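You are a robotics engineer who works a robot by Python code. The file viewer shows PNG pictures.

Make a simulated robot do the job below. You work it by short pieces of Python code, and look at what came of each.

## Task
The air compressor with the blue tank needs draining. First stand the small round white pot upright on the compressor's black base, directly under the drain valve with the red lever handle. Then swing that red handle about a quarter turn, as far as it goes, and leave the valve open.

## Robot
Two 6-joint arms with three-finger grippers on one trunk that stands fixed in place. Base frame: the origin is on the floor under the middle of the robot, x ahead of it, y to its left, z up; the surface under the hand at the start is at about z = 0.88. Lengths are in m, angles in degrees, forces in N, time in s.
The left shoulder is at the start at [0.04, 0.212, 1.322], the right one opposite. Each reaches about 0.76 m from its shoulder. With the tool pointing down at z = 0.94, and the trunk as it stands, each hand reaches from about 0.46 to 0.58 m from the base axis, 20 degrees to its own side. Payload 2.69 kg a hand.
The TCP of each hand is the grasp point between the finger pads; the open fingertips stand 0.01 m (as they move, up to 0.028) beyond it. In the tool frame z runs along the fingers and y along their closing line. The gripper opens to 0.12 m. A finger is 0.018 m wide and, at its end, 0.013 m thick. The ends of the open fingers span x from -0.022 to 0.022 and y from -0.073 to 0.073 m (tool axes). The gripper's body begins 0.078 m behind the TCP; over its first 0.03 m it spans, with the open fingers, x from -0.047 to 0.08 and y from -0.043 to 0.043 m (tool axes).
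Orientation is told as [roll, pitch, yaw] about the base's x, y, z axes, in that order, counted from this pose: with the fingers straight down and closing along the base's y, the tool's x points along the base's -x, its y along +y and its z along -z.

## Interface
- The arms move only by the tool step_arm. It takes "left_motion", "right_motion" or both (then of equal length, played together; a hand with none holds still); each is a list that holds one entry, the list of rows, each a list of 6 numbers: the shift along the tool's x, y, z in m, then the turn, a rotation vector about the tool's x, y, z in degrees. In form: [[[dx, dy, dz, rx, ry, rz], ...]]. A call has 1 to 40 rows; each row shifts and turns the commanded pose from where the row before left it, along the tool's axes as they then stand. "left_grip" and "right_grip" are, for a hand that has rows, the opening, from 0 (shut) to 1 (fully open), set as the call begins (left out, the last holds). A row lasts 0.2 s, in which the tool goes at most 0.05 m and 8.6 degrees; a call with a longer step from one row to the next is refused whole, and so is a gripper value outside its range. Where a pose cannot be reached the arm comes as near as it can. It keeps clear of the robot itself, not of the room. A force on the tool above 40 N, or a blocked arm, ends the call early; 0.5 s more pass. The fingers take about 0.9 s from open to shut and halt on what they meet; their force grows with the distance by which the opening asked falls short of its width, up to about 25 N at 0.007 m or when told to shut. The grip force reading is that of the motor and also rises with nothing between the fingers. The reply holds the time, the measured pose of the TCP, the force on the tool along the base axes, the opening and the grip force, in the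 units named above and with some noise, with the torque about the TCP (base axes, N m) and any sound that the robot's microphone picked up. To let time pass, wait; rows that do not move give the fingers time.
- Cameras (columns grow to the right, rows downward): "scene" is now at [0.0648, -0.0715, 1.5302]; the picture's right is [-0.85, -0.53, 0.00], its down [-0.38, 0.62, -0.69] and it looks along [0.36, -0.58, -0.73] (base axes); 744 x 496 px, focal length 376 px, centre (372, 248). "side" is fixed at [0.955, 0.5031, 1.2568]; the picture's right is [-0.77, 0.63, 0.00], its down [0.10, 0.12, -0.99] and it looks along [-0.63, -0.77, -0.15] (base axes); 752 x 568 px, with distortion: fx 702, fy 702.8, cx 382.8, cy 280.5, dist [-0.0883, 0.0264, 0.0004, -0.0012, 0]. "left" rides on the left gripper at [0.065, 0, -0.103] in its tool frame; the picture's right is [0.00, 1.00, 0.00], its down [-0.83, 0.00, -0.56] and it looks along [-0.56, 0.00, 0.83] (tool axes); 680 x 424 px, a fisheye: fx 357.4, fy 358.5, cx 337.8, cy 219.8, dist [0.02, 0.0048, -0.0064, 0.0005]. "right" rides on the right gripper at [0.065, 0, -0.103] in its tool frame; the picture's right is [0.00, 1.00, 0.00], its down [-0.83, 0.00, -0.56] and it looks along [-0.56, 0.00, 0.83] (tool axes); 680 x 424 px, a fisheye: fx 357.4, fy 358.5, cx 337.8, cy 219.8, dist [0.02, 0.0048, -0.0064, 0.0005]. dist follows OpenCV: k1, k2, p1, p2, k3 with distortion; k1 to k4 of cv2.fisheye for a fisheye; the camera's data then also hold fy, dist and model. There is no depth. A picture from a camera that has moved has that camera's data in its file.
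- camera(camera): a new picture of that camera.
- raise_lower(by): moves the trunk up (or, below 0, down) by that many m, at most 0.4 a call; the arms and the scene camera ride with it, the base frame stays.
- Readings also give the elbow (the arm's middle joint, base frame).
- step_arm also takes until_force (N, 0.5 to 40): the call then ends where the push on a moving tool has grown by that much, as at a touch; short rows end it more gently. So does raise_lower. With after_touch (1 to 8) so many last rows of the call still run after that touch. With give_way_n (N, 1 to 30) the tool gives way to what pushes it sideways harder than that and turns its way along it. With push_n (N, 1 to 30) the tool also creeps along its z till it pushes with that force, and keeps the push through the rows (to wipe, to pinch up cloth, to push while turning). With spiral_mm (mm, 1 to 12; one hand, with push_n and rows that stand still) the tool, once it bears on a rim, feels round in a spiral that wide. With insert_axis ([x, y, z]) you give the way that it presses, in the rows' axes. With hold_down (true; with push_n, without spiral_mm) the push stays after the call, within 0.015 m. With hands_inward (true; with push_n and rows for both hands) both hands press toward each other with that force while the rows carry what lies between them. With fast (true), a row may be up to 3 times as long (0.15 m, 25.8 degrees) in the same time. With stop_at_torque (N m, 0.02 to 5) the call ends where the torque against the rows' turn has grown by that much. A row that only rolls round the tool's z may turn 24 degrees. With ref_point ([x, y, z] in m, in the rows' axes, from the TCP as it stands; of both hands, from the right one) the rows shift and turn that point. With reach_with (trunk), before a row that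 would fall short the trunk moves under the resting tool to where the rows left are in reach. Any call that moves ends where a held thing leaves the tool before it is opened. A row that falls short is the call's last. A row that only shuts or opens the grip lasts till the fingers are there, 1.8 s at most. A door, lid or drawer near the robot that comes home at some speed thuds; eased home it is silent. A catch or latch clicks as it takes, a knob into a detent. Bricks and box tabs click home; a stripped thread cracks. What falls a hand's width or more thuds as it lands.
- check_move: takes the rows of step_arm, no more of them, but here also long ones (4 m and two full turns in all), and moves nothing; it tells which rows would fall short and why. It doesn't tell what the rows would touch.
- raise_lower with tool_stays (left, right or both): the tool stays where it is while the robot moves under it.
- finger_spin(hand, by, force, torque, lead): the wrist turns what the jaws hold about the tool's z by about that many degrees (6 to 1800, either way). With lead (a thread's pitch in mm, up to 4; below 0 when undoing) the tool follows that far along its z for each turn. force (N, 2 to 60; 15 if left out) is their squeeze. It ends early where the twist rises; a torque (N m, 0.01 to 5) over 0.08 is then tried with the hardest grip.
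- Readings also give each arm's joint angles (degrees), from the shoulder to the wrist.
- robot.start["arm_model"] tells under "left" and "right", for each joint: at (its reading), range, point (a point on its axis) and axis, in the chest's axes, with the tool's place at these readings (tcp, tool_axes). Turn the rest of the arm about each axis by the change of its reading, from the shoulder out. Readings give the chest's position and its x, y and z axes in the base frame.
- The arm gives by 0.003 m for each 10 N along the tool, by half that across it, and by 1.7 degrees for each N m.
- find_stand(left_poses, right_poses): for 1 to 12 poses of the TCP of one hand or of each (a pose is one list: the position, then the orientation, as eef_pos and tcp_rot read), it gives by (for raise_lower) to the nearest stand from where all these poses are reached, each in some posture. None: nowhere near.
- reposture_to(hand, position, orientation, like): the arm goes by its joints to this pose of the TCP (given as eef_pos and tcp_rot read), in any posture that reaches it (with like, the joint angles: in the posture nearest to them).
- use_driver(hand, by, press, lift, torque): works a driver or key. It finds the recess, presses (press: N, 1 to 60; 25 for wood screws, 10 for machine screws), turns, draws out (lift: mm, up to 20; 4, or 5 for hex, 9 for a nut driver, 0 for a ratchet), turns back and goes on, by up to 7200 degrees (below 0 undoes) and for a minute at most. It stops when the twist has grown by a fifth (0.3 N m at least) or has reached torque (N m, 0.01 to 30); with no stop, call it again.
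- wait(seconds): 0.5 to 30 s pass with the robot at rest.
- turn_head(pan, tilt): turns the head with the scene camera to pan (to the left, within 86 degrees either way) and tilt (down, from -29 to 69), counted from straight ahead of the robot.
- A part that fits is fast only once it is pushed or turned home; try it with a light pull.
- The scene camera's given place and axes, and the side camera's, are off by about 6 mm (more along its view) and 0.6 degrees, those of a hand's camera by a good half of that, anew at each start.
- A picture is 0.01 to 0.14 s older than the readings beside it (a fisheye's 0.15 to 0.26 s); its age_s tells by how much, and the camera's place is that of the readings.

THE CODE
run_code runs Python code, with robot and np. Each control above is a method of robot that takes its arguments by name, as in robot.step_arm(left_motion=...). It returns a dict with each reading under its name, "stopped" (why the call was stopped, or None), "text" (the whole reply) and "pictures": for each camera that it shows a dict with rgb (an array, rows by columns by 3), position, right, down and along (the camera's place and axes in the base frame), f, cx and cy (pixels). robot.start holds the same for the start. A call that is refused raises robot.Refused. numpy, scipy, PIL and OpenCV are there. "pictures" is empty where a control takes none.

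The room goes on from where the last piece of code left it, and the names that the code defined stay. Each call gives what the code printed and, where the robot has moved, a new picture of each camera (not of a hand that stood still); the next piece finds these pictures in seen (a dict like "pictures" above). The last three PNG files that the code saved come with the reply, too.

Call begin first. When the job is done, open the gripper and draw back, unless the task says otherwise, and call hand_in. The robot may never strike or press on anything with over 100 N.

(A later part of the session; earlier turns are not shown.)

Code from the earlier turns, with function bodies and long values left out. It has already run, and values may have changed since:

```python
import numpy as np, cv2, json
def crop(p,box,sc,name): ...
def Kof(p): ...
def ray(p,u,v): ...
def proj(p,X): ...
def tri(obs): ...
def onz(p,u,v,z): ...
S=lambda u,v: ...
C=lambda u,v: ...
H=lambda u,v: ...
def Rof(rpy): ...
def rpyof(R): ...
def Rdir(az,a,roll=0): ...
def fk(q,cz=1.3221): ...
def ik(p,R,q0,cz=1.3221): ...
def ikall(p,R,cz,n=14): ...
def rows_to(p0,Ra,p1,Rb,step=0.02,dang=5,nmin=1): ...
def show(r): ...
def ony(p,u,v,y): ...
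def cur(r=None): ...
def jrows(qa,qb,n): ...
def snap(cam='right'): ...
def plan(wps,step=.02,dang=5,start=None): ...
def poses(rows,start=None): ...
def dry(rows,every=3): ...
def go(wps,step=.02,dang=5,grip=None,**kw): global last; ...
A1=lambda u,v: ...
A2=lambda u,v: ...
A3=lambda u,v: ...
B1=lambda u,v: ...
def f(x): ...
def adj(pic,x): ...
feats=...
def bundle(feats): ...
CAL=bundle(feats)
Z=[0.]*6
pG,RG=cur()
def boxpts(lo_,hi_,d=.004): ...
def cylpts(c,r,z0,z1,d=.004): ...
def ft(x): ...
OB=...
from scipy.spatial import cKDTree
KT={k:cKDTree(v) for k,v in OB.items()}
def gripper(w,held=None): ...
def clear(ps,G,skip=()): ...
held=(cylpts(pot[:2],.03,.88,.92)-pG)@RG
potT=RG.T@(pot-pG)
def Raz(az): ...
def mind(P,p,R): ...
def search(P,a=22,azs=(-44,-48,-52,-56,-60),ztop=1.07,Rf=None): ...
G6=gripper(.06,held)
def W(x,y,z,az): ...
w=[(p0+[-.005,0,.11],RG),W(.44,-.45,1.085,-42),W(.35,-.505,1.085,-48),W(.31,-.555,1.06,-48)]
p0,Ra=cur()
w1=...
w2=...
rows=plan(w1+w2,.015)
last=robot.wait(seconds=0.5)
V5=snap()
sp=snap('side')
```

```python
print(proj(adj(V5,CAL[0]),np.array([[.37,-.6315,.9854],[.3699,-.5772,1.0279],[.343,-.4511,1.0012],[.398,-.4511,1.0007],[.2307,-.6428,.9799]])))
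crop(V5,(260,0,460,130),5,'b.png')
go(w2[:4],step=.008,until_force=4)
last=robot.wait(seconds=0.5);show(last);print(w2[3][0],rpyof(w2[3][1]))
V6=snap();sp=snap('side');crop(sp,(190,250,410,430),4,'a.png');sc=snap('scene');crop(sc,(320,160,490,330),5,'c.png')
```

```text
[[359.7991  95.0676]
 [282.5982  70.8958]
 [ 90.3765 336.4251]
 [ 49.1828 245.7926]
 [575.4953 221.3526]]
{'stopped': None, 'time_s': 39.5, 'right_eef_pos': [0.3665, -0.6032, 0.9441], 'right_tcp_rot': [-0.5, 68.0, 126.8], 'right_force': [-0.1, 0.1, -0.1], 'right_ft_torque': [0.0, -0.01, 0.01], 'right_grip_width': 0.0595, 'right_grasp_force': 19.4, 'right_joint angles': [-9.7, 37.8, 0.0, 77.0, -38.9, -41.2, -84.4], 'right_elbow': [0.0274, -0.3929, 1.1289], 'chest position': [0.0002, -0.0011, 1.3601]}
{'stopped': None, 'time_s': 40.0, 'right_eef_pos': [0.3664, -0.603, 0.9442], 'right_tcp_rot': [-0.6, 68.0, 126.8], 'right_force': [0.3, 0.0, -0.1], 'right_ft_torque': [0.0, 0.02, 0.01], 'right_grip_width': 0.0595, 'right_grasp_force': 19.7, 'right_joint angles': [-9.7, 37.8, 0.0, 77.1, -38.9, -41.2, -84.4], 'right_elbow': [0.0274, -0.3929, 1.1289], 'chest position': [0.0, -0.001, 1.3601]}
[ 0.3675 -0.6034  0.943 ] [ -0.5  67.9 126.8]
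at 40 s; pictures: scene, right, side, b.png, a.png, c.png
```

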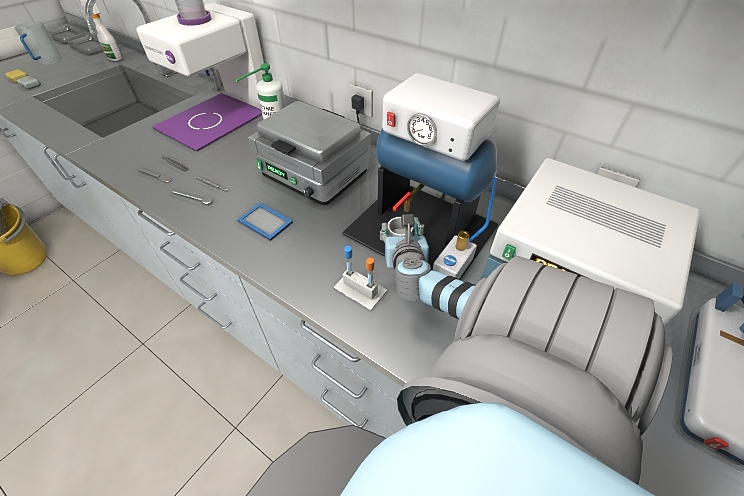

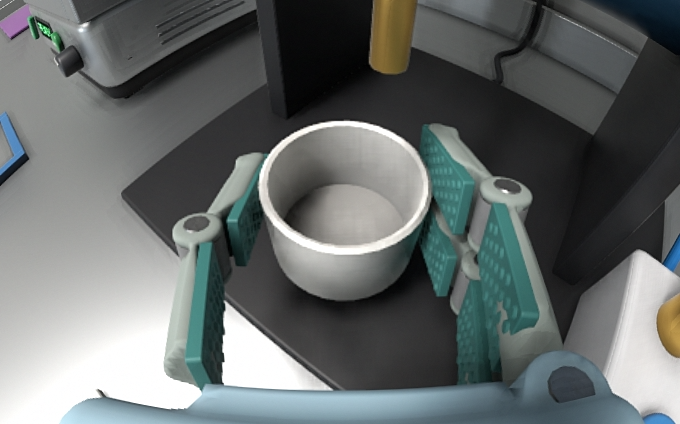

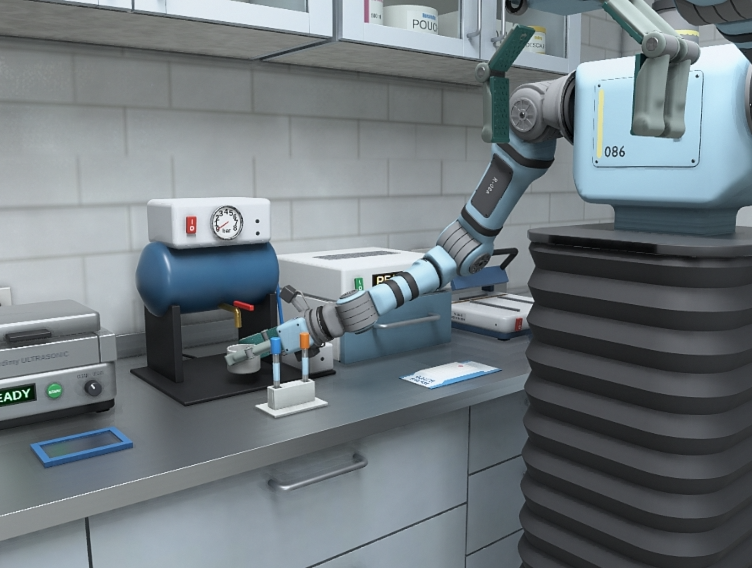

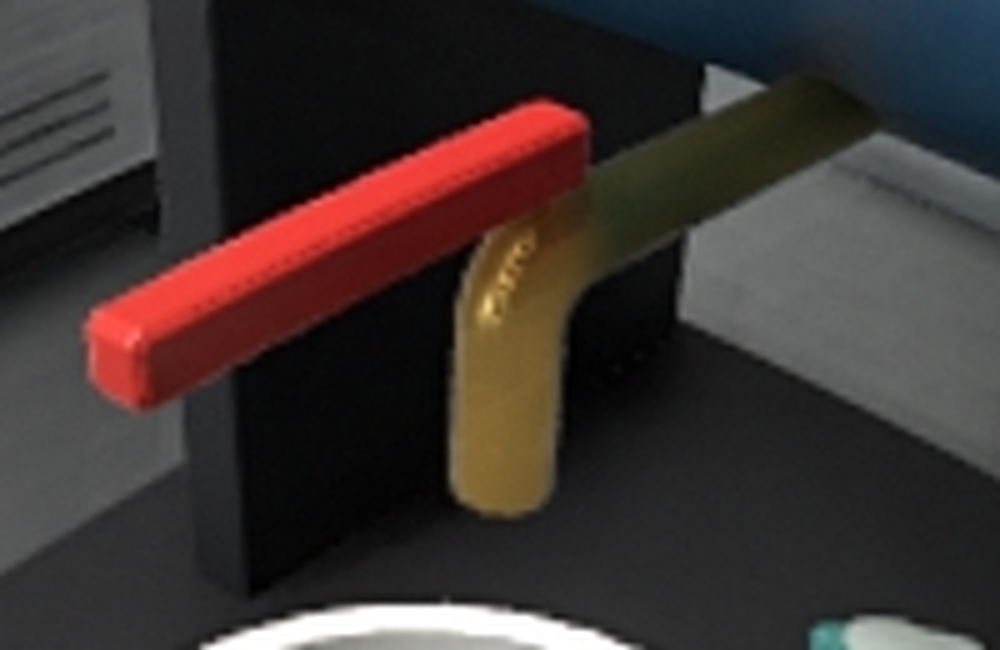

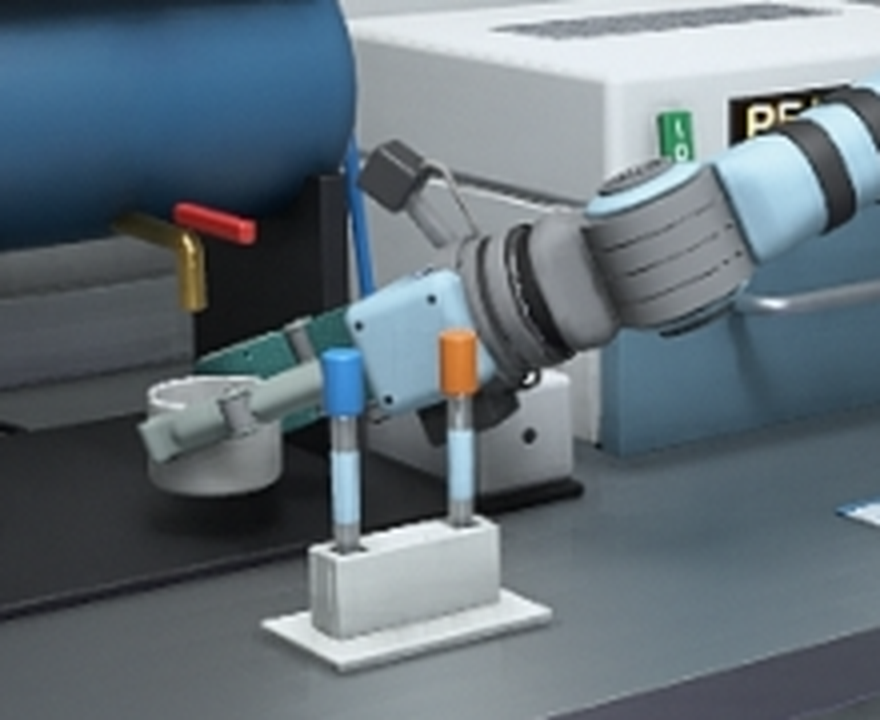

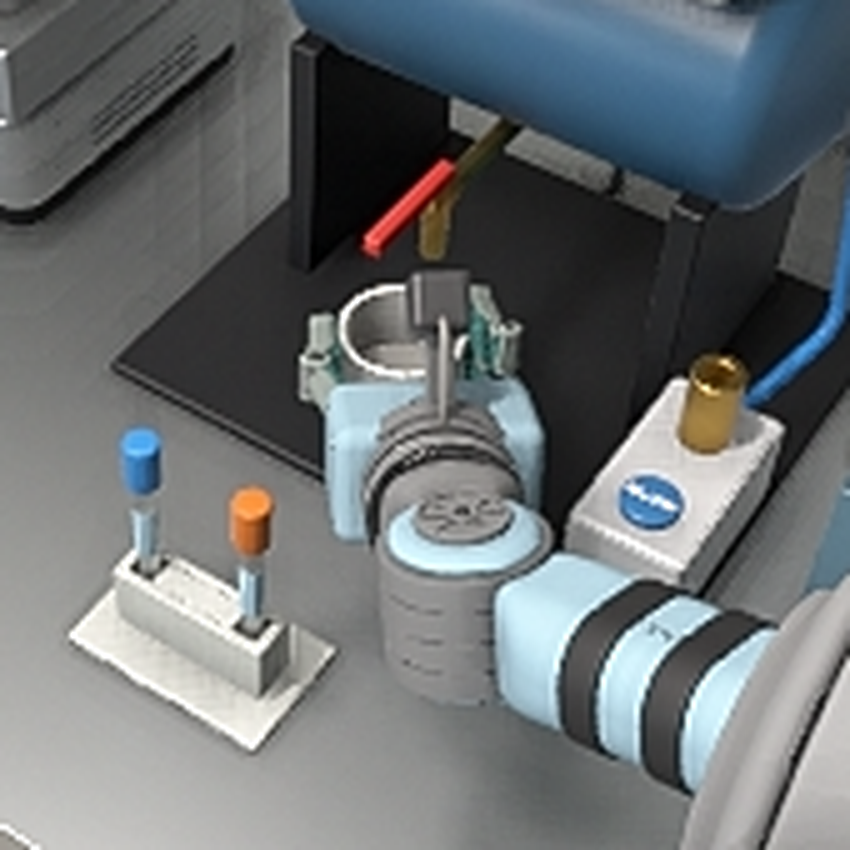

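```python
A5=lambda u,v:(V5,260+u/5-.5,v/5-.5)
feats['spout']+=[A5(502,485),(V6,389.5,64)]
feats['htip']+=[A5(116,366)];feats['hroot']+=[A5(566,106)]
feats['corner']+=[(V5,190,163),(V6,121,194)];feats['leg']+=[A5(248,595),(V6,287,117)]
feats['brass']+=[(V5,576,226)]
CAL=bundle(feats)
c=lambda o:(adj(o[0],CAL[{'fisheye':0,'radial':1,None:2}[o[0].get('model')]]),o[1],o[2])
sp_=tri([c(A5(502,485)),c((V6,389.5,64)),c(S(474,585)),c(A2(570,440))]);print(sp_)
# held pot's rim in V6
p,R=cur();zr=(p+R@potT)[2]
pts=np.array([onz(*c((V6,u,v)),zr) for u,v in[(259,187),(431,187),(345,121),(345,255)]]);print(pts,pts[2:].mean(0),p+R@potT)
```

```text
[[-0.0023  0.0005 -0.0019  0.0296 -0.0016 -0.1491]
 [-0.0003 -0.0004  0.0002  0.1717  0.058  -0.0493]
 [-0.0001  0.0019 -0.0059 -0.0919 -0.1189 -0.111 ]] rms 0.5804614938525952
spout [ 0.3683 -0.6305  0.9872]
htip [ 0.369  -0.5765  1.0287]
hroot [ 0.3694 -0.6389  1.0324]
leg [ 0.4614 -0.671   0.8931]
corner [ 0.5074 -0.5613  0.8881]
corner2 [ 0.2014 -0.5623  0.8884]
blue [ 0.3974 -0.4506  1.0018]
orange [ 0.3424 -0.4505  1.0022]
pot [ 0.5461 -0.3874  0.9212]
brass [ 0.2292 -0.6405  0.981 ]
blow [ 0.229  -0.5884  0.9472]
fr1 [ 0.6433 -0.4444  0.8855]
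(array([ 0.3685, -0.6305,  0.9869]), [0.0005, 0.0006, 0.0002, 0.0002])
[[ 0.3912 -0.5904  0.9502]
 [ 0.3439 -0.627   0.9502]
 [ 0.3883 -0.6362  0.9502]
 [ 0.3518 -0.5874  0.9502]] [ 0.3701 -0.6118  0.9502] [ 0.3709 -0.6106  0.9502]
at 40 s; pictures: none, as the robot has not moved
```

```python
r=go([W(.3695,-.630,.938,-58.5)],step=.006,dang=2,until_force=4)
if r and not r['stopped']:
    p,R=cur();pt,Rt=W(.3692,-.630,.922,-58.5)
    go([(pt,Rt)],step=.002,until_force=2.5)
last=robot.wait(seconds=0.7);show(last);p,R=cur();print('pot rim centre',p+R@potT)
V7=snap();sp=snap('side');crop(sp,(190,250,410,430),4,'a.png');sc=snap('scene');crop(sc,(320,160,490,330),5,'c.png')
```

```text
{'stopped': None, 'time_s': 41.4, 'right_eef_pos': [0.3651, -0.6212, 0.9304], 'right_tcp_rot': [-0.7, 68.1, 121.0], 'right_force': [-0.5, 0.4, -0.5], 'right_ft_torque': [-0.01, -0.03, 0.01], 'right_grip_width': 0.0595, 'right_grasp_force': 19.4, 'right_joint angles': [-4.0, 35.5, 0.0, 68.8, -41.9, -41.9, -82.1], 'right_elbow': [0.0489, -0.381, 1.12], 'chest position': [0.0002, -0.0011, 1.3601]}
{'stopped': "stopped in row 7 (right hand): the force on the tool changed by as much as was asked; the commanded pose now lies on the row's line, as far along as the tool got", 'time_s': 43.4, 'right_eef_pos': [0.3661, -0.624, 0.9227], 'right_tcp_rot': [-0.6, 67.7, 121.3], 'right_force': [0.5, -0.2, 1.3], 'right_ft_torque': [-0.06, -0.01, -0.02], 'right_grip_width': 0.0595, 'right_grasp_force': 19.6, 'right_joint angles': [-2.4, 34.7, 0.0, 65.1, -43.8, -39.8, -80.8], 'right_elbow': [0.0563, -0.3799, 1.12], 'chest position': [0.0, -0.0009, 1.3601]}
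{'stopped': None, 'time_s': 44.1, 'right_eef_pos': [0.3655, -0.6233, 0.9236], 'right_tcp_rot': [-0.6, 67.7, 121.2], 'right_force': [0.5, -0.2, 1.3], 'right_ft_torque': [-0.07, -0.02, 0.0], 'right_grip_width': 0.0595, 'right_grasp_force': 20.0, 'right_joint angles': [-2.5, 34.7, 0.0, 65.3, -43.8, -39.9, -80.8], 'right_elbow': [0.0527, -0.3762, 1.1169], 'chest position': [-0.0006, 0.0005, 1.3588]}
pot rim centre [ 0.3693 -0.6313  0.9296]
at 44 s; pictures: scene, right, side, a.png, c.png
```

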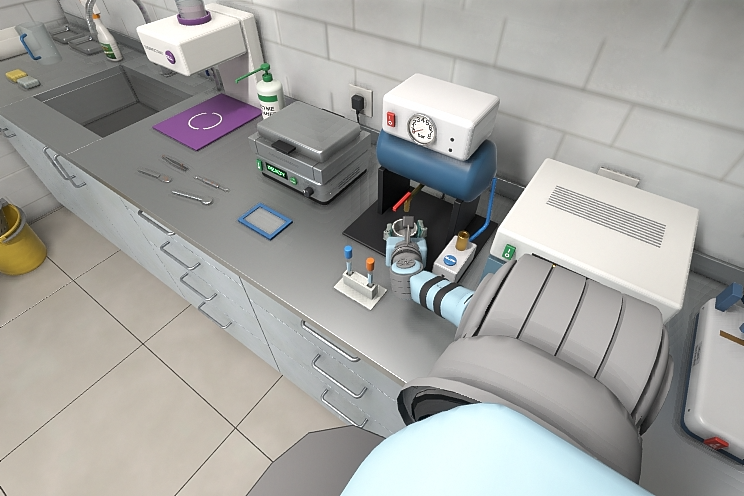

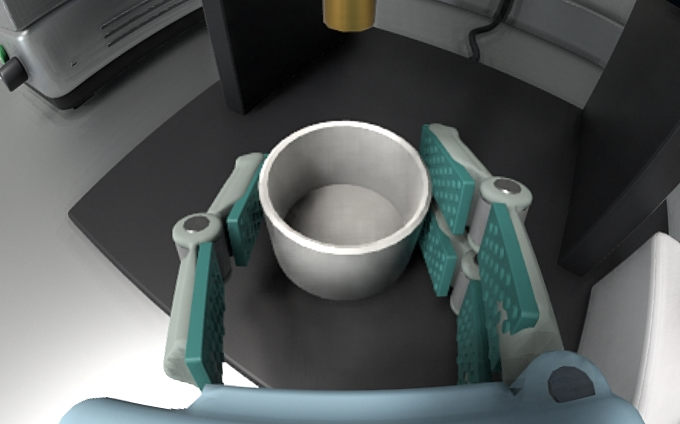

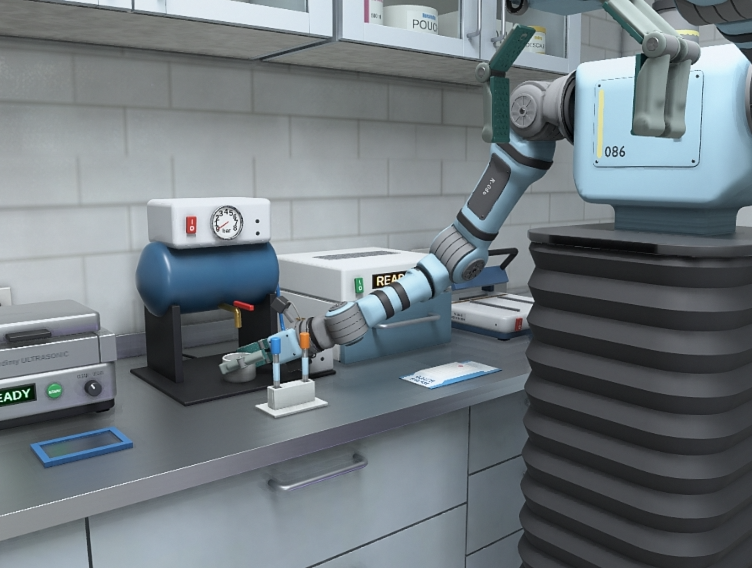

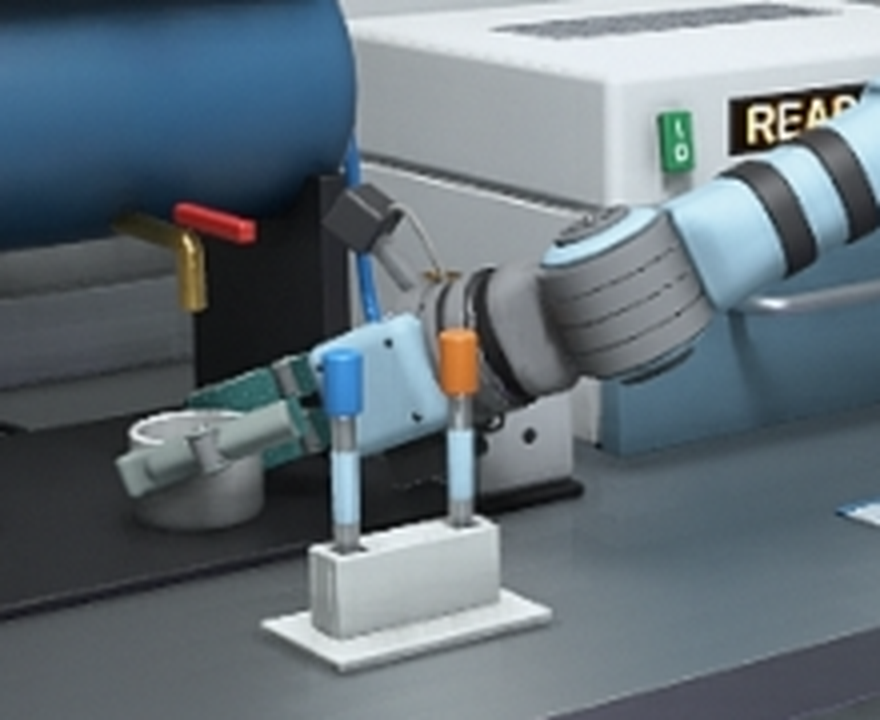

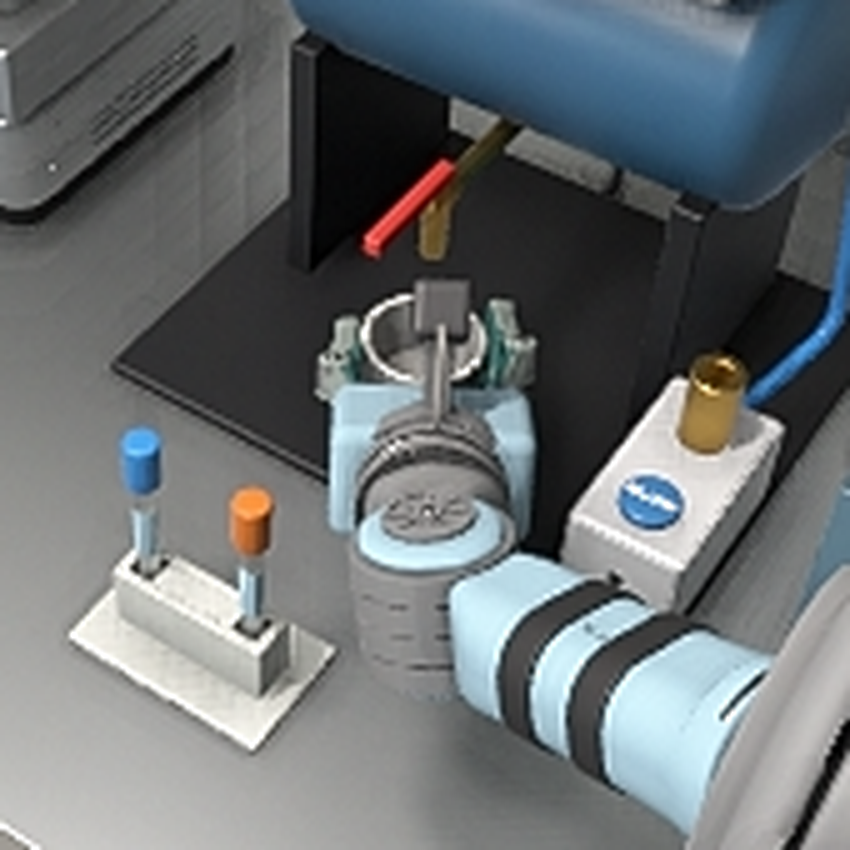

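```python
last=robot.step_arm(right_motion=[[Z]*3],right_grip=.53);show(last)
last=robot.step_arm(right_motion=[[Z]*2],right_grip=.61);show(last)
OB['pot']=cylpts((.3685,-.6315),.03,.888,.929);KT['pot']=cKDTree(OB['pot'])
p,R=cur();hh=np.array([np.cos(np.radians(-58.5)),np.sin(np.radians(-58.5)),0])
w=[(p-0.012*hh+[0,0,.012],R),(p-0.03*hh+[0,0,.033],R),W(.346,-.580,.985,-53),W(.322,-.556,1.015,-50)]
rows=plan(w,.008);print(clear(poses(rows),gripper(.074)))
```

```text
{'stopped': None, 'time_s': 45.1, 'right_eef_pos': [0.3657, -0.6234, 0.9233], 'right_tcp_rot': [-0.6, 67.7, 121.2], 'right_force': [-0.4, -0.4, 0.2], 'right_ft_torque': [0.01, 0.01, 0.01], 'right_grip_width': 0.0639, 'right_grasp_force': 0.0, 'right_joint angles': [-2.5, 34.6, 0.0, 65.2, -43.8, -39.9, -80.8], 'right_elbow': [0.0527, -0.3762, 1.1169], 'chest position': [-0.0006, 0.0004, 1.3588]}
{'stopped': None, 'time_s': 45.9, 'right_eef_pos': [0.3659, -0.6236, 0.9231], 'right_tcp_rot': [-0.6, 67.7, 121.2], 'right_force': [-0.3, 1.1, -0.6], 'right_ft_torque': [0.01, 0.03, -0.01], 'right_grip_width': 0.0735, 'right_grasp_force': 0.0, 'right_joint angles': [-2.4, 34.6, 0.0, 65.1, -43.9, -39.8, -80.8], 'right_elbow': [0.061, -0.3769, 1.119], 'chest position': [-0.0005, 0.0003, 1.3588]}
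{'blow': (0.019, 'body', 0), 'spout': (0.03, 'fing', 9), 'legs': (0.041, 'knuck', 0), 'pot': (0.005, 'fing', 1), 'zmin': (0.896, 'fing', 0), 'tubes': (0.018, 'wrist', 0), 'rack': (0.033, 'body', 0), 'handle': (0.023, 'cam', 0)}
at 46 s; pictures: scene, right, side
```

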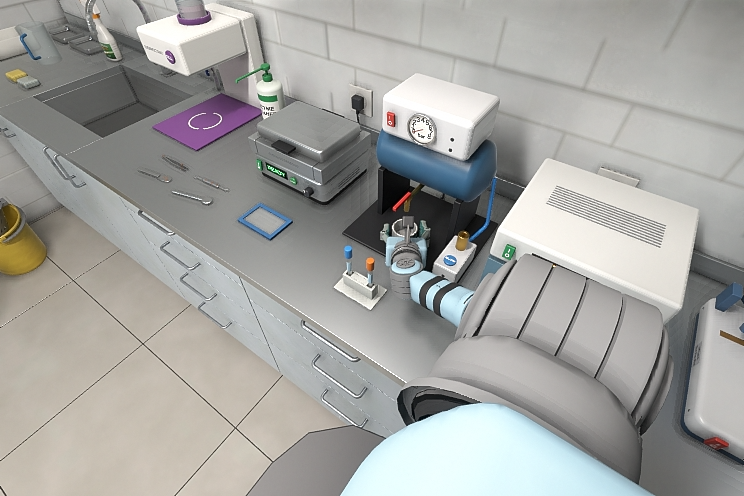

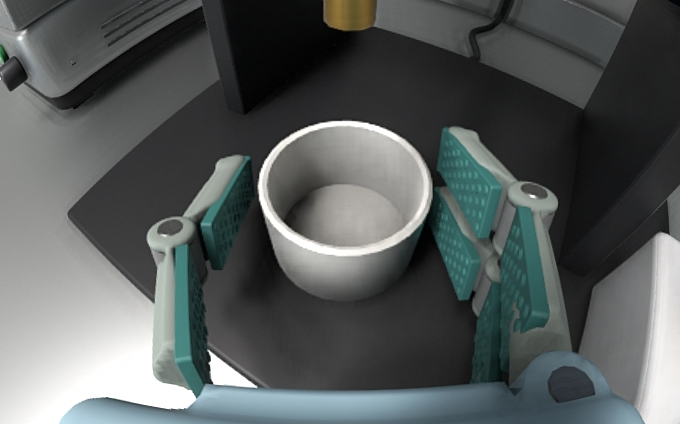

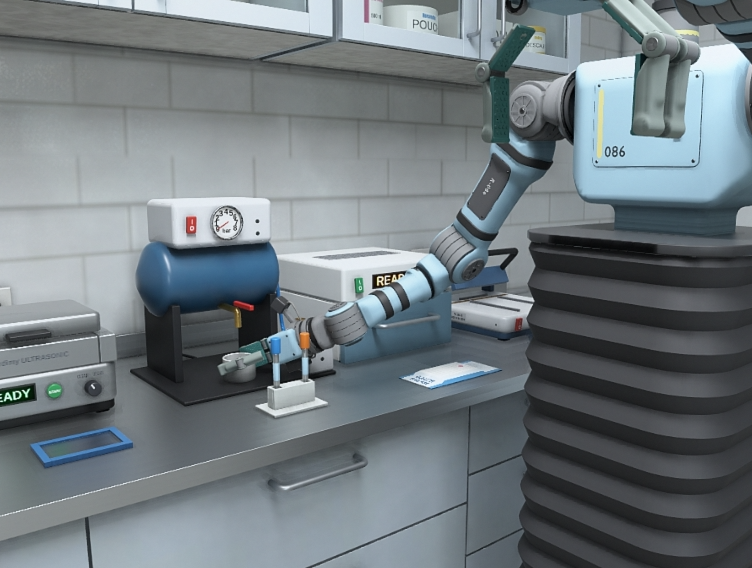

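```python
go(w,step=.008,until_force=4)
last=robot.wait(seconds=0.5);show(last)
V8=snap();sp=snap('side');crop(sp,(190,250,410,430),4,'a.png');crop(V8,(250,0,480,300),3,'b.png')
```

```text
{'stopped': None, 'time_s': 51.3, 'right_eef_pos': [0.316, -0.5446, 1.0082], 'right_tcp_rot': [-0.2, 67.8, 129.4], 'right_force': [-0.6, -1.1, -0.1], 'right_ft_torque': [-0.01, -0.04, 0.03], 'right_grip_width': 0.0735, 'right_grasp_force': 0.0, 'right_joint angles': [-30.6, 48.3, 0.0, 110.3, -31.1, -61.9, -82.7], 'right_elbow': [-0.034, -0.4294, 1.1763], 'chest position': [-0.0007, 0.0004, 1.3588]}
{'stopped': None, 'time_s': 51.8, 'right_eef_pos': [0.3161, -0.5448, 1.008], 'right_tcp_rot': [-0.3, 67.9, 129.5], 'right_force': [-0.4, 0.4, 0.4], 'right_ft_torque': [0.0, 0.0, -0.02], 'right_grip_width': 0.0735, 'right_grasp_force': 0.1, 'right_joint angles': [-30.5, 48.2, 0.0, 110.2, -31.2, -61.9, -82.7], 'right_elbow': [-0.034, -0.4294, 1.1763], 'chest position': [-0.0006, 0.0003, 1.3588]}
at 52 s; pictures: scene, right, side, a.png, b.png
```

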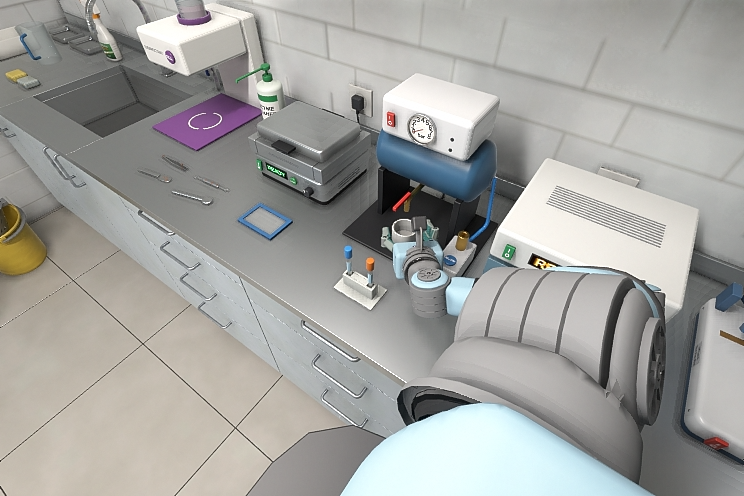

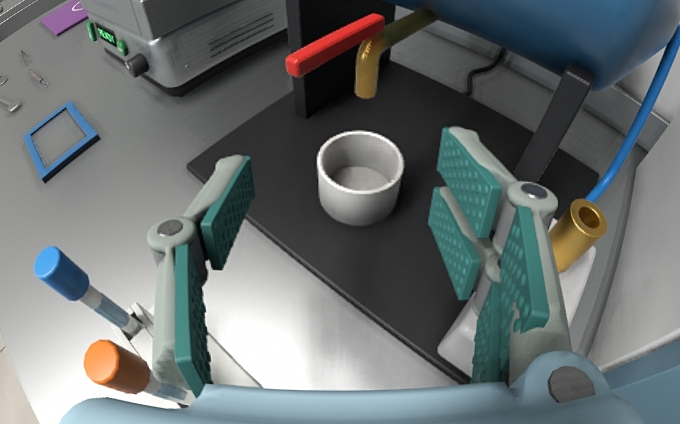

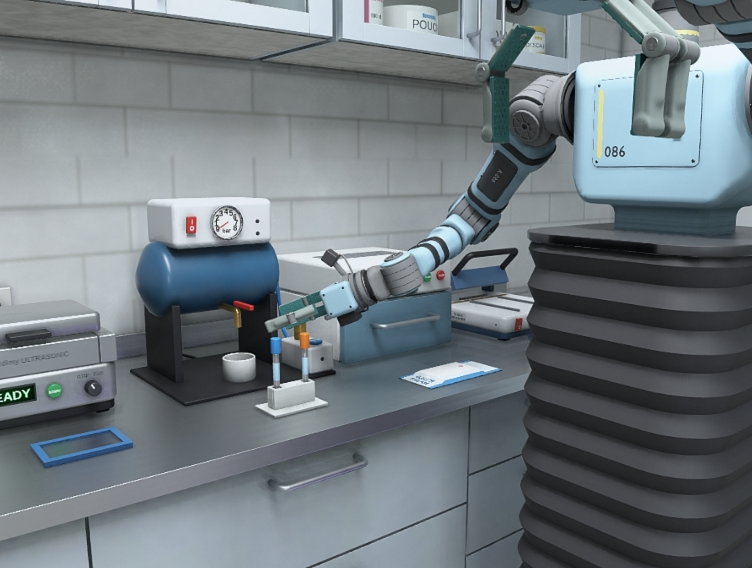

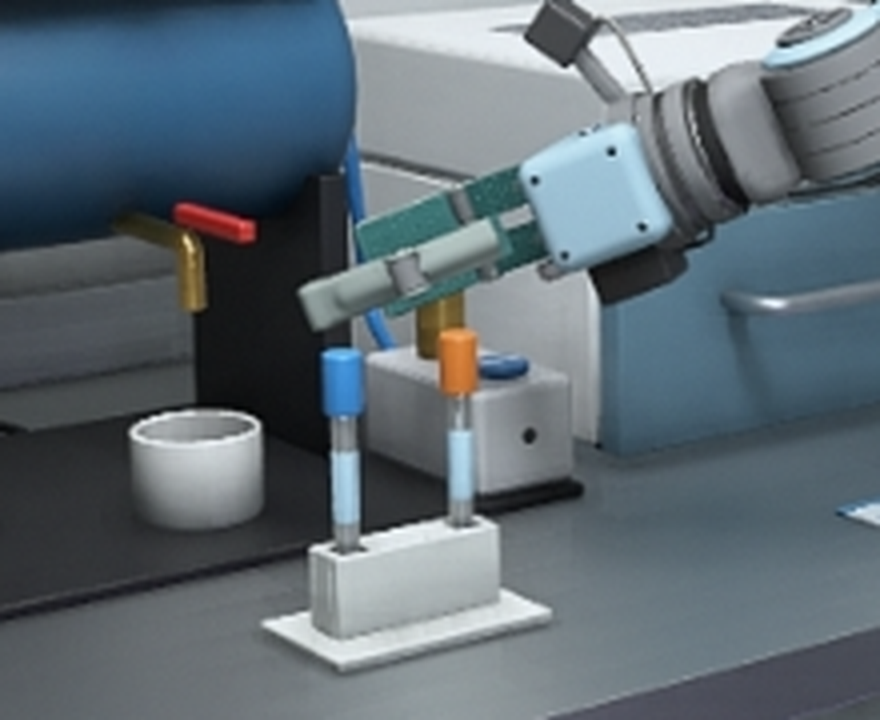

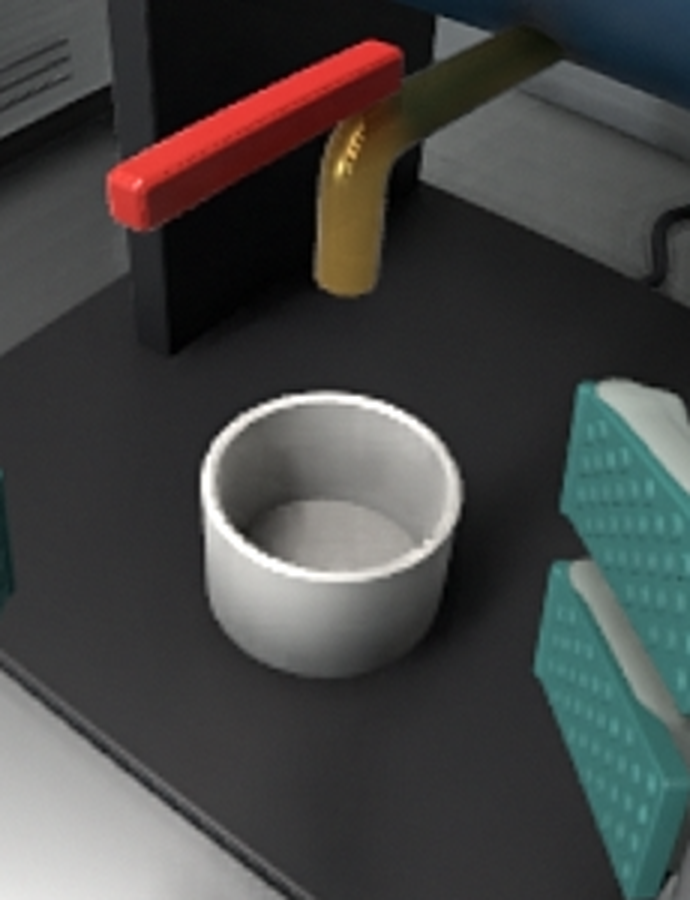

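```python
pc=tri([c((V8,250+331/3-.5,483/3-.5)),c((sp,190+196/4-.5,250+428/4-.5))]);st=tri([c((V8,250+346/3-.5,279/3-.5)),c((sp,190+193.5/4-.5,250+305/4-.5))]);print(pc,st,(pc[0]-st[0])[:2])
print('handle tip',tri([c((V8,250+128/3-.5,203/3-.5)),c(A5(116,366)),c(S(530,511)),c(A1(467,472))]))
print('handle root',tri([c((V8,250+388/3-.5,44/3-.5)),c(A5(566,106)),c(S(462,485)),c(A1(590,219))]))
q=np.array(last['right_joint angles'])
for az,a in[(-90,20),(-90,30),(-80,25),(-70,25)]:
    R=Rdir(az,a)
    for tip in[(.39,-.585,1.027),(.345,-.585,1.027),(.32,-.63,1.027),(.42,-.63,1.027),(.37,-.55,1.027)]:
        p=np.array(tip)-R[:,2]*.027;qq,e=ik(p,R,[10,25,0,90,-50,-80,-100],1.359);pts=fk(qq,1.359)[2]
        print(az,a,tip,qq.round(0),round(e,1),pts[3].round(3),pts[5].round(3),{k:v[0] for k,v in clear([(p,R)],gripper(0.)).items()})
```

```text
(array([ 0.3698, -0.6298,  0.9294]), [0.0005, 0.0005]) (array([ 0.3694, -0.6293,  0.9869]), [0.0004, 0.0004]) [ 0.0004 -0.0004]
handle tip (array([ 0.369 , -0.5759,  1.0291]), [0.0002, 0.0006, 0.0004, 0.0006])
handle root (array([ 0.3696, -0.6383,  1.0324]), [0.0003, 0.0006, 0.0003, 0.0004])
-90 20 (0.39, -0.585, 1.027) [ 18.  22.   0.  77. -49. -88. -98.] 0.0 [ 0.152 -0.322  1.11 ] [ 0.39  -0.353  1.112] {'handle': 0.002, 'spout': 0.04, 'zmin': 1.006, 'tubes': 0.02}
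-90 20 (0.345, -0.585, 1.027) [  8.  26.   0.  90. -44. -93. -98.] 0.0 [ 0.105 -0.34   1.102] [ 0.345 -0.353  1.112] {'handle': 0.007, 'spout': 0.041, 'zmin': 1.006, 'tubes': 0.02}
-90 20 (0.32, -0.63, 1.027) [  3.  35.   0.  90. -35. -91. -93.] 0.0 [ 0.08  -0.381  1.121] [ 0.32  -0.398  1.112] {'handle': 0.025, 'spout': 0.03, 'tank': 0.037, 'legs': 0.042, 'zmin': 1.006, 'tubes': 0.035}
-90 20 (0.42, -0.63, 1.027) [ 28.  25.   0.  59. -48. -78. -94.] 0.0 [ 0.189 -0.336  1.138] [ 0.42  -0.398  1.112] {'handle': 0.025, 'spout': 0.03, 'tank': 0.037, 'legs': 0.043, 'zmin': 1.006, 'tubes': 0.035}
-90 20 (0.37, -0.55, 1.027) [  13.   18.    0.   87.  -52.  -93. -100.] 0.0 [ 0.131 -0.304  1.095] [ 0.37  -0.318  1.112] {'tubes': 0.024, 'handle': 0.021, 'zmin': 1.006}
-90 30 (0.39, -0.585, 1.027) [  20.   27.    0.   83.  -34.  -93. -103.] 0.0 [ 0.153 -0.344  1.122] [ 0.39  -0.371  1.151] {'handle': 0.002, 'spout': 0.038, 'zmin': 1.007, 'tubes': 0.041}
-90 30 (0.345, -0.585, 1.027) [   9.   32.    0.   95.  -29.  -99. -100.] 0.0 [ 0.107 -0.367  1.118] [ 0.345 -0.371  1.151] {'handle': 0.007, 'spout': 0.039, 'zmin': 1.007, 'tubes': 0.041}
-90 30 (0.32, -0.63, 1.027) [  3.  42.   0.  94. -18. -96. -94.] 0.0 [ 0.08  -0.409  1.144] [ 0.32  -0.416  1.151] {'handle': 0.026, 'spout': 0.03, 'tank': 0.034, 'legs': 0.039, 'zmin': 1.007}
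-90 30 (0.42, -0.63, 1.027) [  29.   29.    0.   65.  -33.  -83. -102.] 0.0 [ 0.188 -0.354  1.148] [ 0.42  -0.416  1.151] {'handle': 0.025, 'spout': 0.03, 'tank': 0.034, 'legs': 0.042, 'zmin': 1.007}
-90 30 (0.37, -0.55, 1.027) [  15.   23.    0.   92.  -38.  -99. -104.] 0.0 [ 0.134 -0.329  1.106] [ 0.37  -0.336  1.151] {'tubes': 0.043, 'handle': 0.019, 'zmin': 1.007}
-80 25 (0.39, -0.585, 1.027) [  10.   29.    0.   91.  -35.  -86. -104.] 0.0 [ 0.112 -0.352  1.111] [ 0.351 -0.364  1.132] {'handle': 0.001, 'spout': 0.037, 'zmin': 1.007, 'tubes': 0.03}
-80 25 (0.345, -0.585, 1.027) [  -0.   34.    0.  101.  -30.  -91. -100.] 0.0 [ 0.067 -0.375  1.115] [ 0.306 -0.364  1.132] {'handle': 0.007, 'spout': 0.042, 'zmin': 1.007, 'tubes': 0.03}
-80 25 (0.32, -0.63, 1.027) [ -7.  45.   0. 100. -20. -88. -91.] 0.0 [ 0.042 -0.42   1.15 ] [ 0.281 -0.409  1.132] {'handle': 0.031, 'spout': 0.031, 'tank': 0.033, 'legs': 0.041, 'zmin': 1.007}
-80 25 (0.42, -0.63, 1.027) [  18.   31.    0.   76.  -33.  -77. -103.] 0.0 [ 0.145 -0.364  1.13 ] [ 0.381 -0.409  1.132] {'handle': 0.015, 'spout': 0.029, 'tank': 0.033, 'legs': 0.044, 'zmin': 1.007, 'tubes': 0.048}
-80 25 (0.37, -0.55, 1.027) [   6.   25.    0.  100.  -39.  -91. -105.] 0.0 [ 0.093 -0.334  1.097] [ 0.331 -0.329  1.132] {'tubes': 0.032, 'handle': 0.019, 'zmin': 1.007}
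-70 25 (0.39, -0.585, 1.027) [   2.   35.    0.   98.  -28.  -80. -104.] 0.0 [ 0.073 -0.379  1.119] [ 0.313 -0.374  1.132] {'handle': 0.0, 'spout': 0.035, 'zmin': 1.007, 'tubes': 0.032}
-70 25 (0.345, -0.585, 1.027) [-10.  41.   0. 108. -24. -84. -97.] 0.0 [ 0.03  -0.404  1.136] [ 0.268 -0.374  1.132] {'handle': 0.006, 'spout': 0.044, 'zmin': 1.007, 'tubes': 0.033}
-70 25 (0.32, -0.63, 1.027) [-18.  54.   0. 105. -15. -79. -85.] 0.0 [ 0.011 -0.449  1.186] [ 0.243 -0.419  1.132] {'handle': 0.031, 'spout': 0.031, 'tank': 0.031, 'legs': 0.041, 'zmin': 1.007}
-70 25 (0.42, -0.63, 1.027) [   9.   37.    0.   84.  -25.  -71. -105.] 0.0 [ 0.105 -0.389  1.133] [ 0.343 -0.419  1.132] {'handle': 0.004, 'spout': 0.027, 'tank': 0.031, 'legs': 0.046, 'zmin': 1.007, 'tubes': 0.049}
-70 25 (0.37, -0.55, 1.027) [  -3.   30.    0.  107.  -32.  -85. -106.] 0.0 [ 0.055 -0.361  1.105] [ 0.293 -0.339  1.132] {'tubes': 0.032, 'handle': 0.017, 'zmin': 1.007}
at 52 s; pictures: none, as the robot has not moved
```

```python
del OB['pot'],KT['pot']
last=robot.step_arm(right_motion=[[Z]*4],right_grip=0.0);show(last)
Rh=Rdir(-90,30)
def T(x,y,z,R=None):
    R=Rh if R is None else R
    return (np.array([x,y,z])-R[:,2]*.026,R)
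p,R=cur()
w=[(p+[-.005,.01,.065],Rdir(-56,25)),T(.395,-.555,1.05)]
rows=plan(w,.012,3);dry(rows);print(clear(poses(rows),gripper(0.)))
go(w,.012,3)
last=robot.wait(seconds=0.5);show(last)
V9=snap();sp=snap('side');crop(sp,(190,230,410,410),4,'a.png')
```

```text
{'stopped': None, 'time_s': 53.4, 'right_eef_pos': [0.3169, -0.5475, 1.0086], 'right_tcp_rot': [-0.3, 67.8, 129.9], 'right_force': [0.2, 0.8, 0.4], 'right_ft_torque': [0.03, -0.03, -0.02], 'right_grip_width': 0.0003, 'right_grasp_force': 20.8, 'right_joint angles': [-30.9, 48.7, 0.0, 110.2, -31.1, -61.5, -82.4], 'right_elbow': [-0.0375, -0.4317, 1.1814], 'chest position': [-0.0006, 0.0003, 1.3588]}
0 [ 0.316 -0.546  1.019] [-31.  51.   0. 113. -28. -65. -83.] elb [-0.032 -0.441  1.187] wr [ 0.188 -0.388  1.104] 0.0
3 [ 0.314 -0.541  1.052] [-32.  58.   0. 121. -20. -76. -82.] elb [-0.018 -0.462  1.214] wr [ 0.195 -0.378  1.142] 0.0
6 [ 0.319 -0.537  1.073] [-25.  58.   0. 124. -15. -85. -87.] elb [-0.003 -0.46   1.205] wr [ 0.216 -0.367  1.167] 0.0
9 [ 0.34  -0.536  1.07 ] [  -9.   43.    0.  118.  -20.  -91. -101.] elb [ 0.032 -0.413  1.144] wr [ 0.263 -0.354  1.169] 0.0
12 [ 0.36  -0.535  1.067] [   3.   33.    0.  109.  -27.  -96. -108.] elb [ 0.08  -0.374  1.116] wr [ 0.312 -0.346  1.171] 0.0
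15 [ 0.381 -0.533  1.065] [  14.   27.    0.   97.  -34.  -98. -109.] elb [ 0.129 -0.343  1.111] wr [ 0.362 -0.342  1.172] 0.0
17 [ 0.395 -0.532  1.063] [  21.   23.    0.   88.  -38.  -99. -107.] elb [ 0.162 -0.328  1.117] wr [ 0.395 -0.342  1.173] 0.0
{'handle': (0.023, 'fing', 14), 'zmin': (0.988, 'fing', 0), 'tubes': (0.039, 'knuck', 0)}
{'stopped': None, 'time_s': 57.5, 'right_eef_pos': [0.3949, -0.5328, 1.0612], 'right_tcp_rot': [-0.2, 60.3, 89.7], 'right_force': [0.4, -0.3, 0.3], 'right_ft_torque': [-0.01, 0.01, 0.02], 'right_grip_width': 0.0003, 'right_grasp_force': 20.6, 'right_joint angles': [20.3, 23.3, 0.0, 88.6, -38.6, -98.8, -106.8], 'right_elbow': [0.1597, -0.3294, 1.1167], 'chest position': [0.001, 0.0001, 1.3603]}
{'stopped': None, 'time_s': 58.0, 'right_eef_pos': [0.3941, -0.5314, 1.062], 'right_tcp_rot': [0.0, 60.3, 90.0], 'right_force': [-0.5, 0.4, 0.1], 'right_ft_torque': [0.0, 0.01, 0.0], 'right_grip_width': 0.0003, 'right_grasp_force': 20.3, 'right_joint angles': [20.2, 23.3, 0.0, 88.8, -38.5, -98.9, -107.0], 'right_elbow': [0.1597, -0.3294, 1.1167], 'chest position': [0.0006, 0.0, 1.3603]}
at 58 s; pictures: scene, right, side, a.png
```

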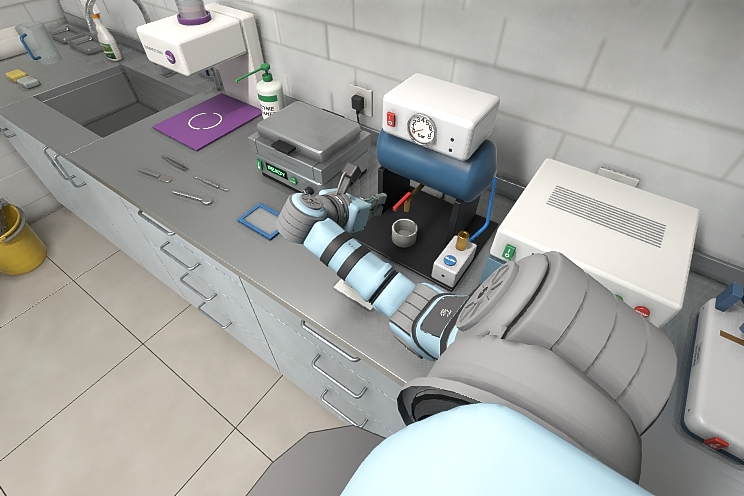

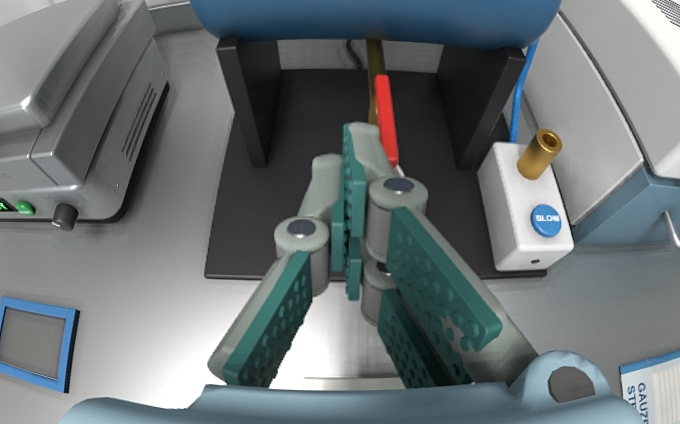

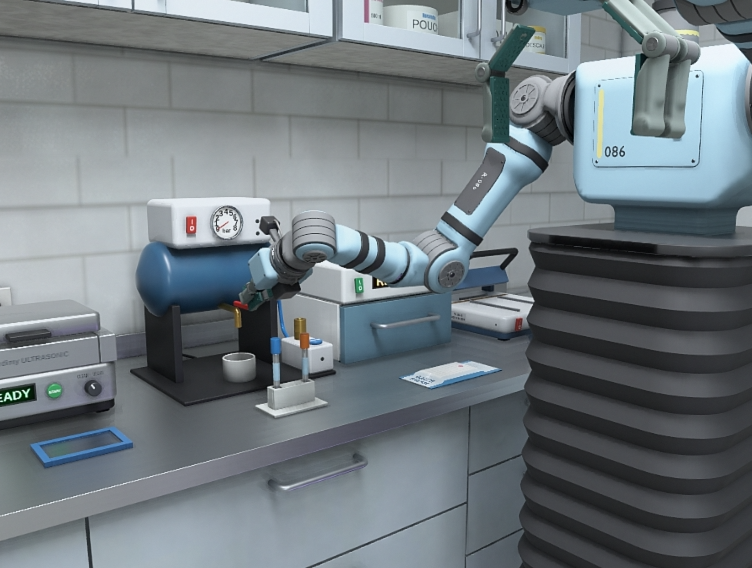

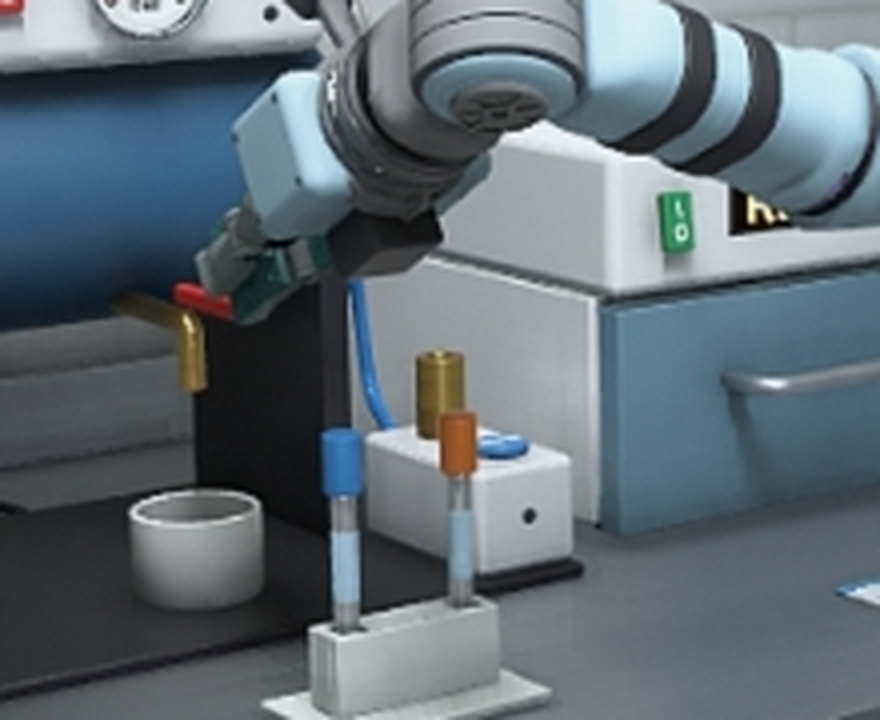

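```python
p,R=cur()
for L in(.018,.022,.026): print(L,proj(adj(V9,CAL[0]),np.array([[.022,0,L],[.009,0,L]])@R.T+p).round(1).tolist())
crop(V9,(290,60,430,220),5,'b.png')
Ls=np.linspace(.01,.03,41);L=Ls[np.argmin([abs(proj(adj(V9,CAL[0]),R@np.array([.022,0,l])+p)[0,1]-122) for l in Ls])];print(L)
def TA(x,y,z=1.031,xt=.022): return (np.array([x,y,z])-Rh@np.array([xt,0,L]),Rh)
go([TA(.394,-.565,1.04),TA(.392,-.594)],step=.008,until_force=3)
last=robot.wait(seconds=0.5);show(last)
V10=snap();crop(V10,(290,40,450,200),5,'a.png')
```

```text
0.018 [[340.0, 137.8], [339.7, 170.4]]
0.022 [[339.9, 134.0], [339.6, 165.8]]
0.026 [[339.9, 130.4], [339.6, 161.5]]
0.03
{'stopped': None, 'time_s': 60.6, 'right_eef_pos': [0.3918, -0.559, 1.0271], 'right_tcp_rot': [0.0, 59.7, 90.0], 'right_force': [0.8, 0.6, 0.3], 'right_ft_torque': [-0.01, -0.02, 0.01], 'right_grip_width': 0.0003, 'right_grasp_force': 20.7, 'right_joint angles': [19.6, 25.6, 0.0, 79.9, -35.0, -91.6, -101.2], 'right_elbow': [0.1558, -0.343, 1.1212], 'chest position': [0.0005, -0.0002, 1.3603]}
{'stopped': None, 'time_s': 61.1, 'right_eef_pos': [0.3916, -0.5586, 1.0274], 'right_tcp_rot': [0.0, 59.7, 90.0], 'right_force': [0.3, 0.2, -0.7], 'right_ft_torque': [0.03, 0.0, 0.01], 'right_grip_width': 0.0003, 'right_grasp_force': 20.4, 'right_joint angles': [19.5, 25.6, 0.0, 80.1, -35.0, -91.7, -101.2], 'right_elbow': [0.1536, -0.3387, 1.1185], 'chest position': [0.0005, 0.0, 1.3603]}
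at 61 s; pictures: scene, right, side, b.png, a.png
```

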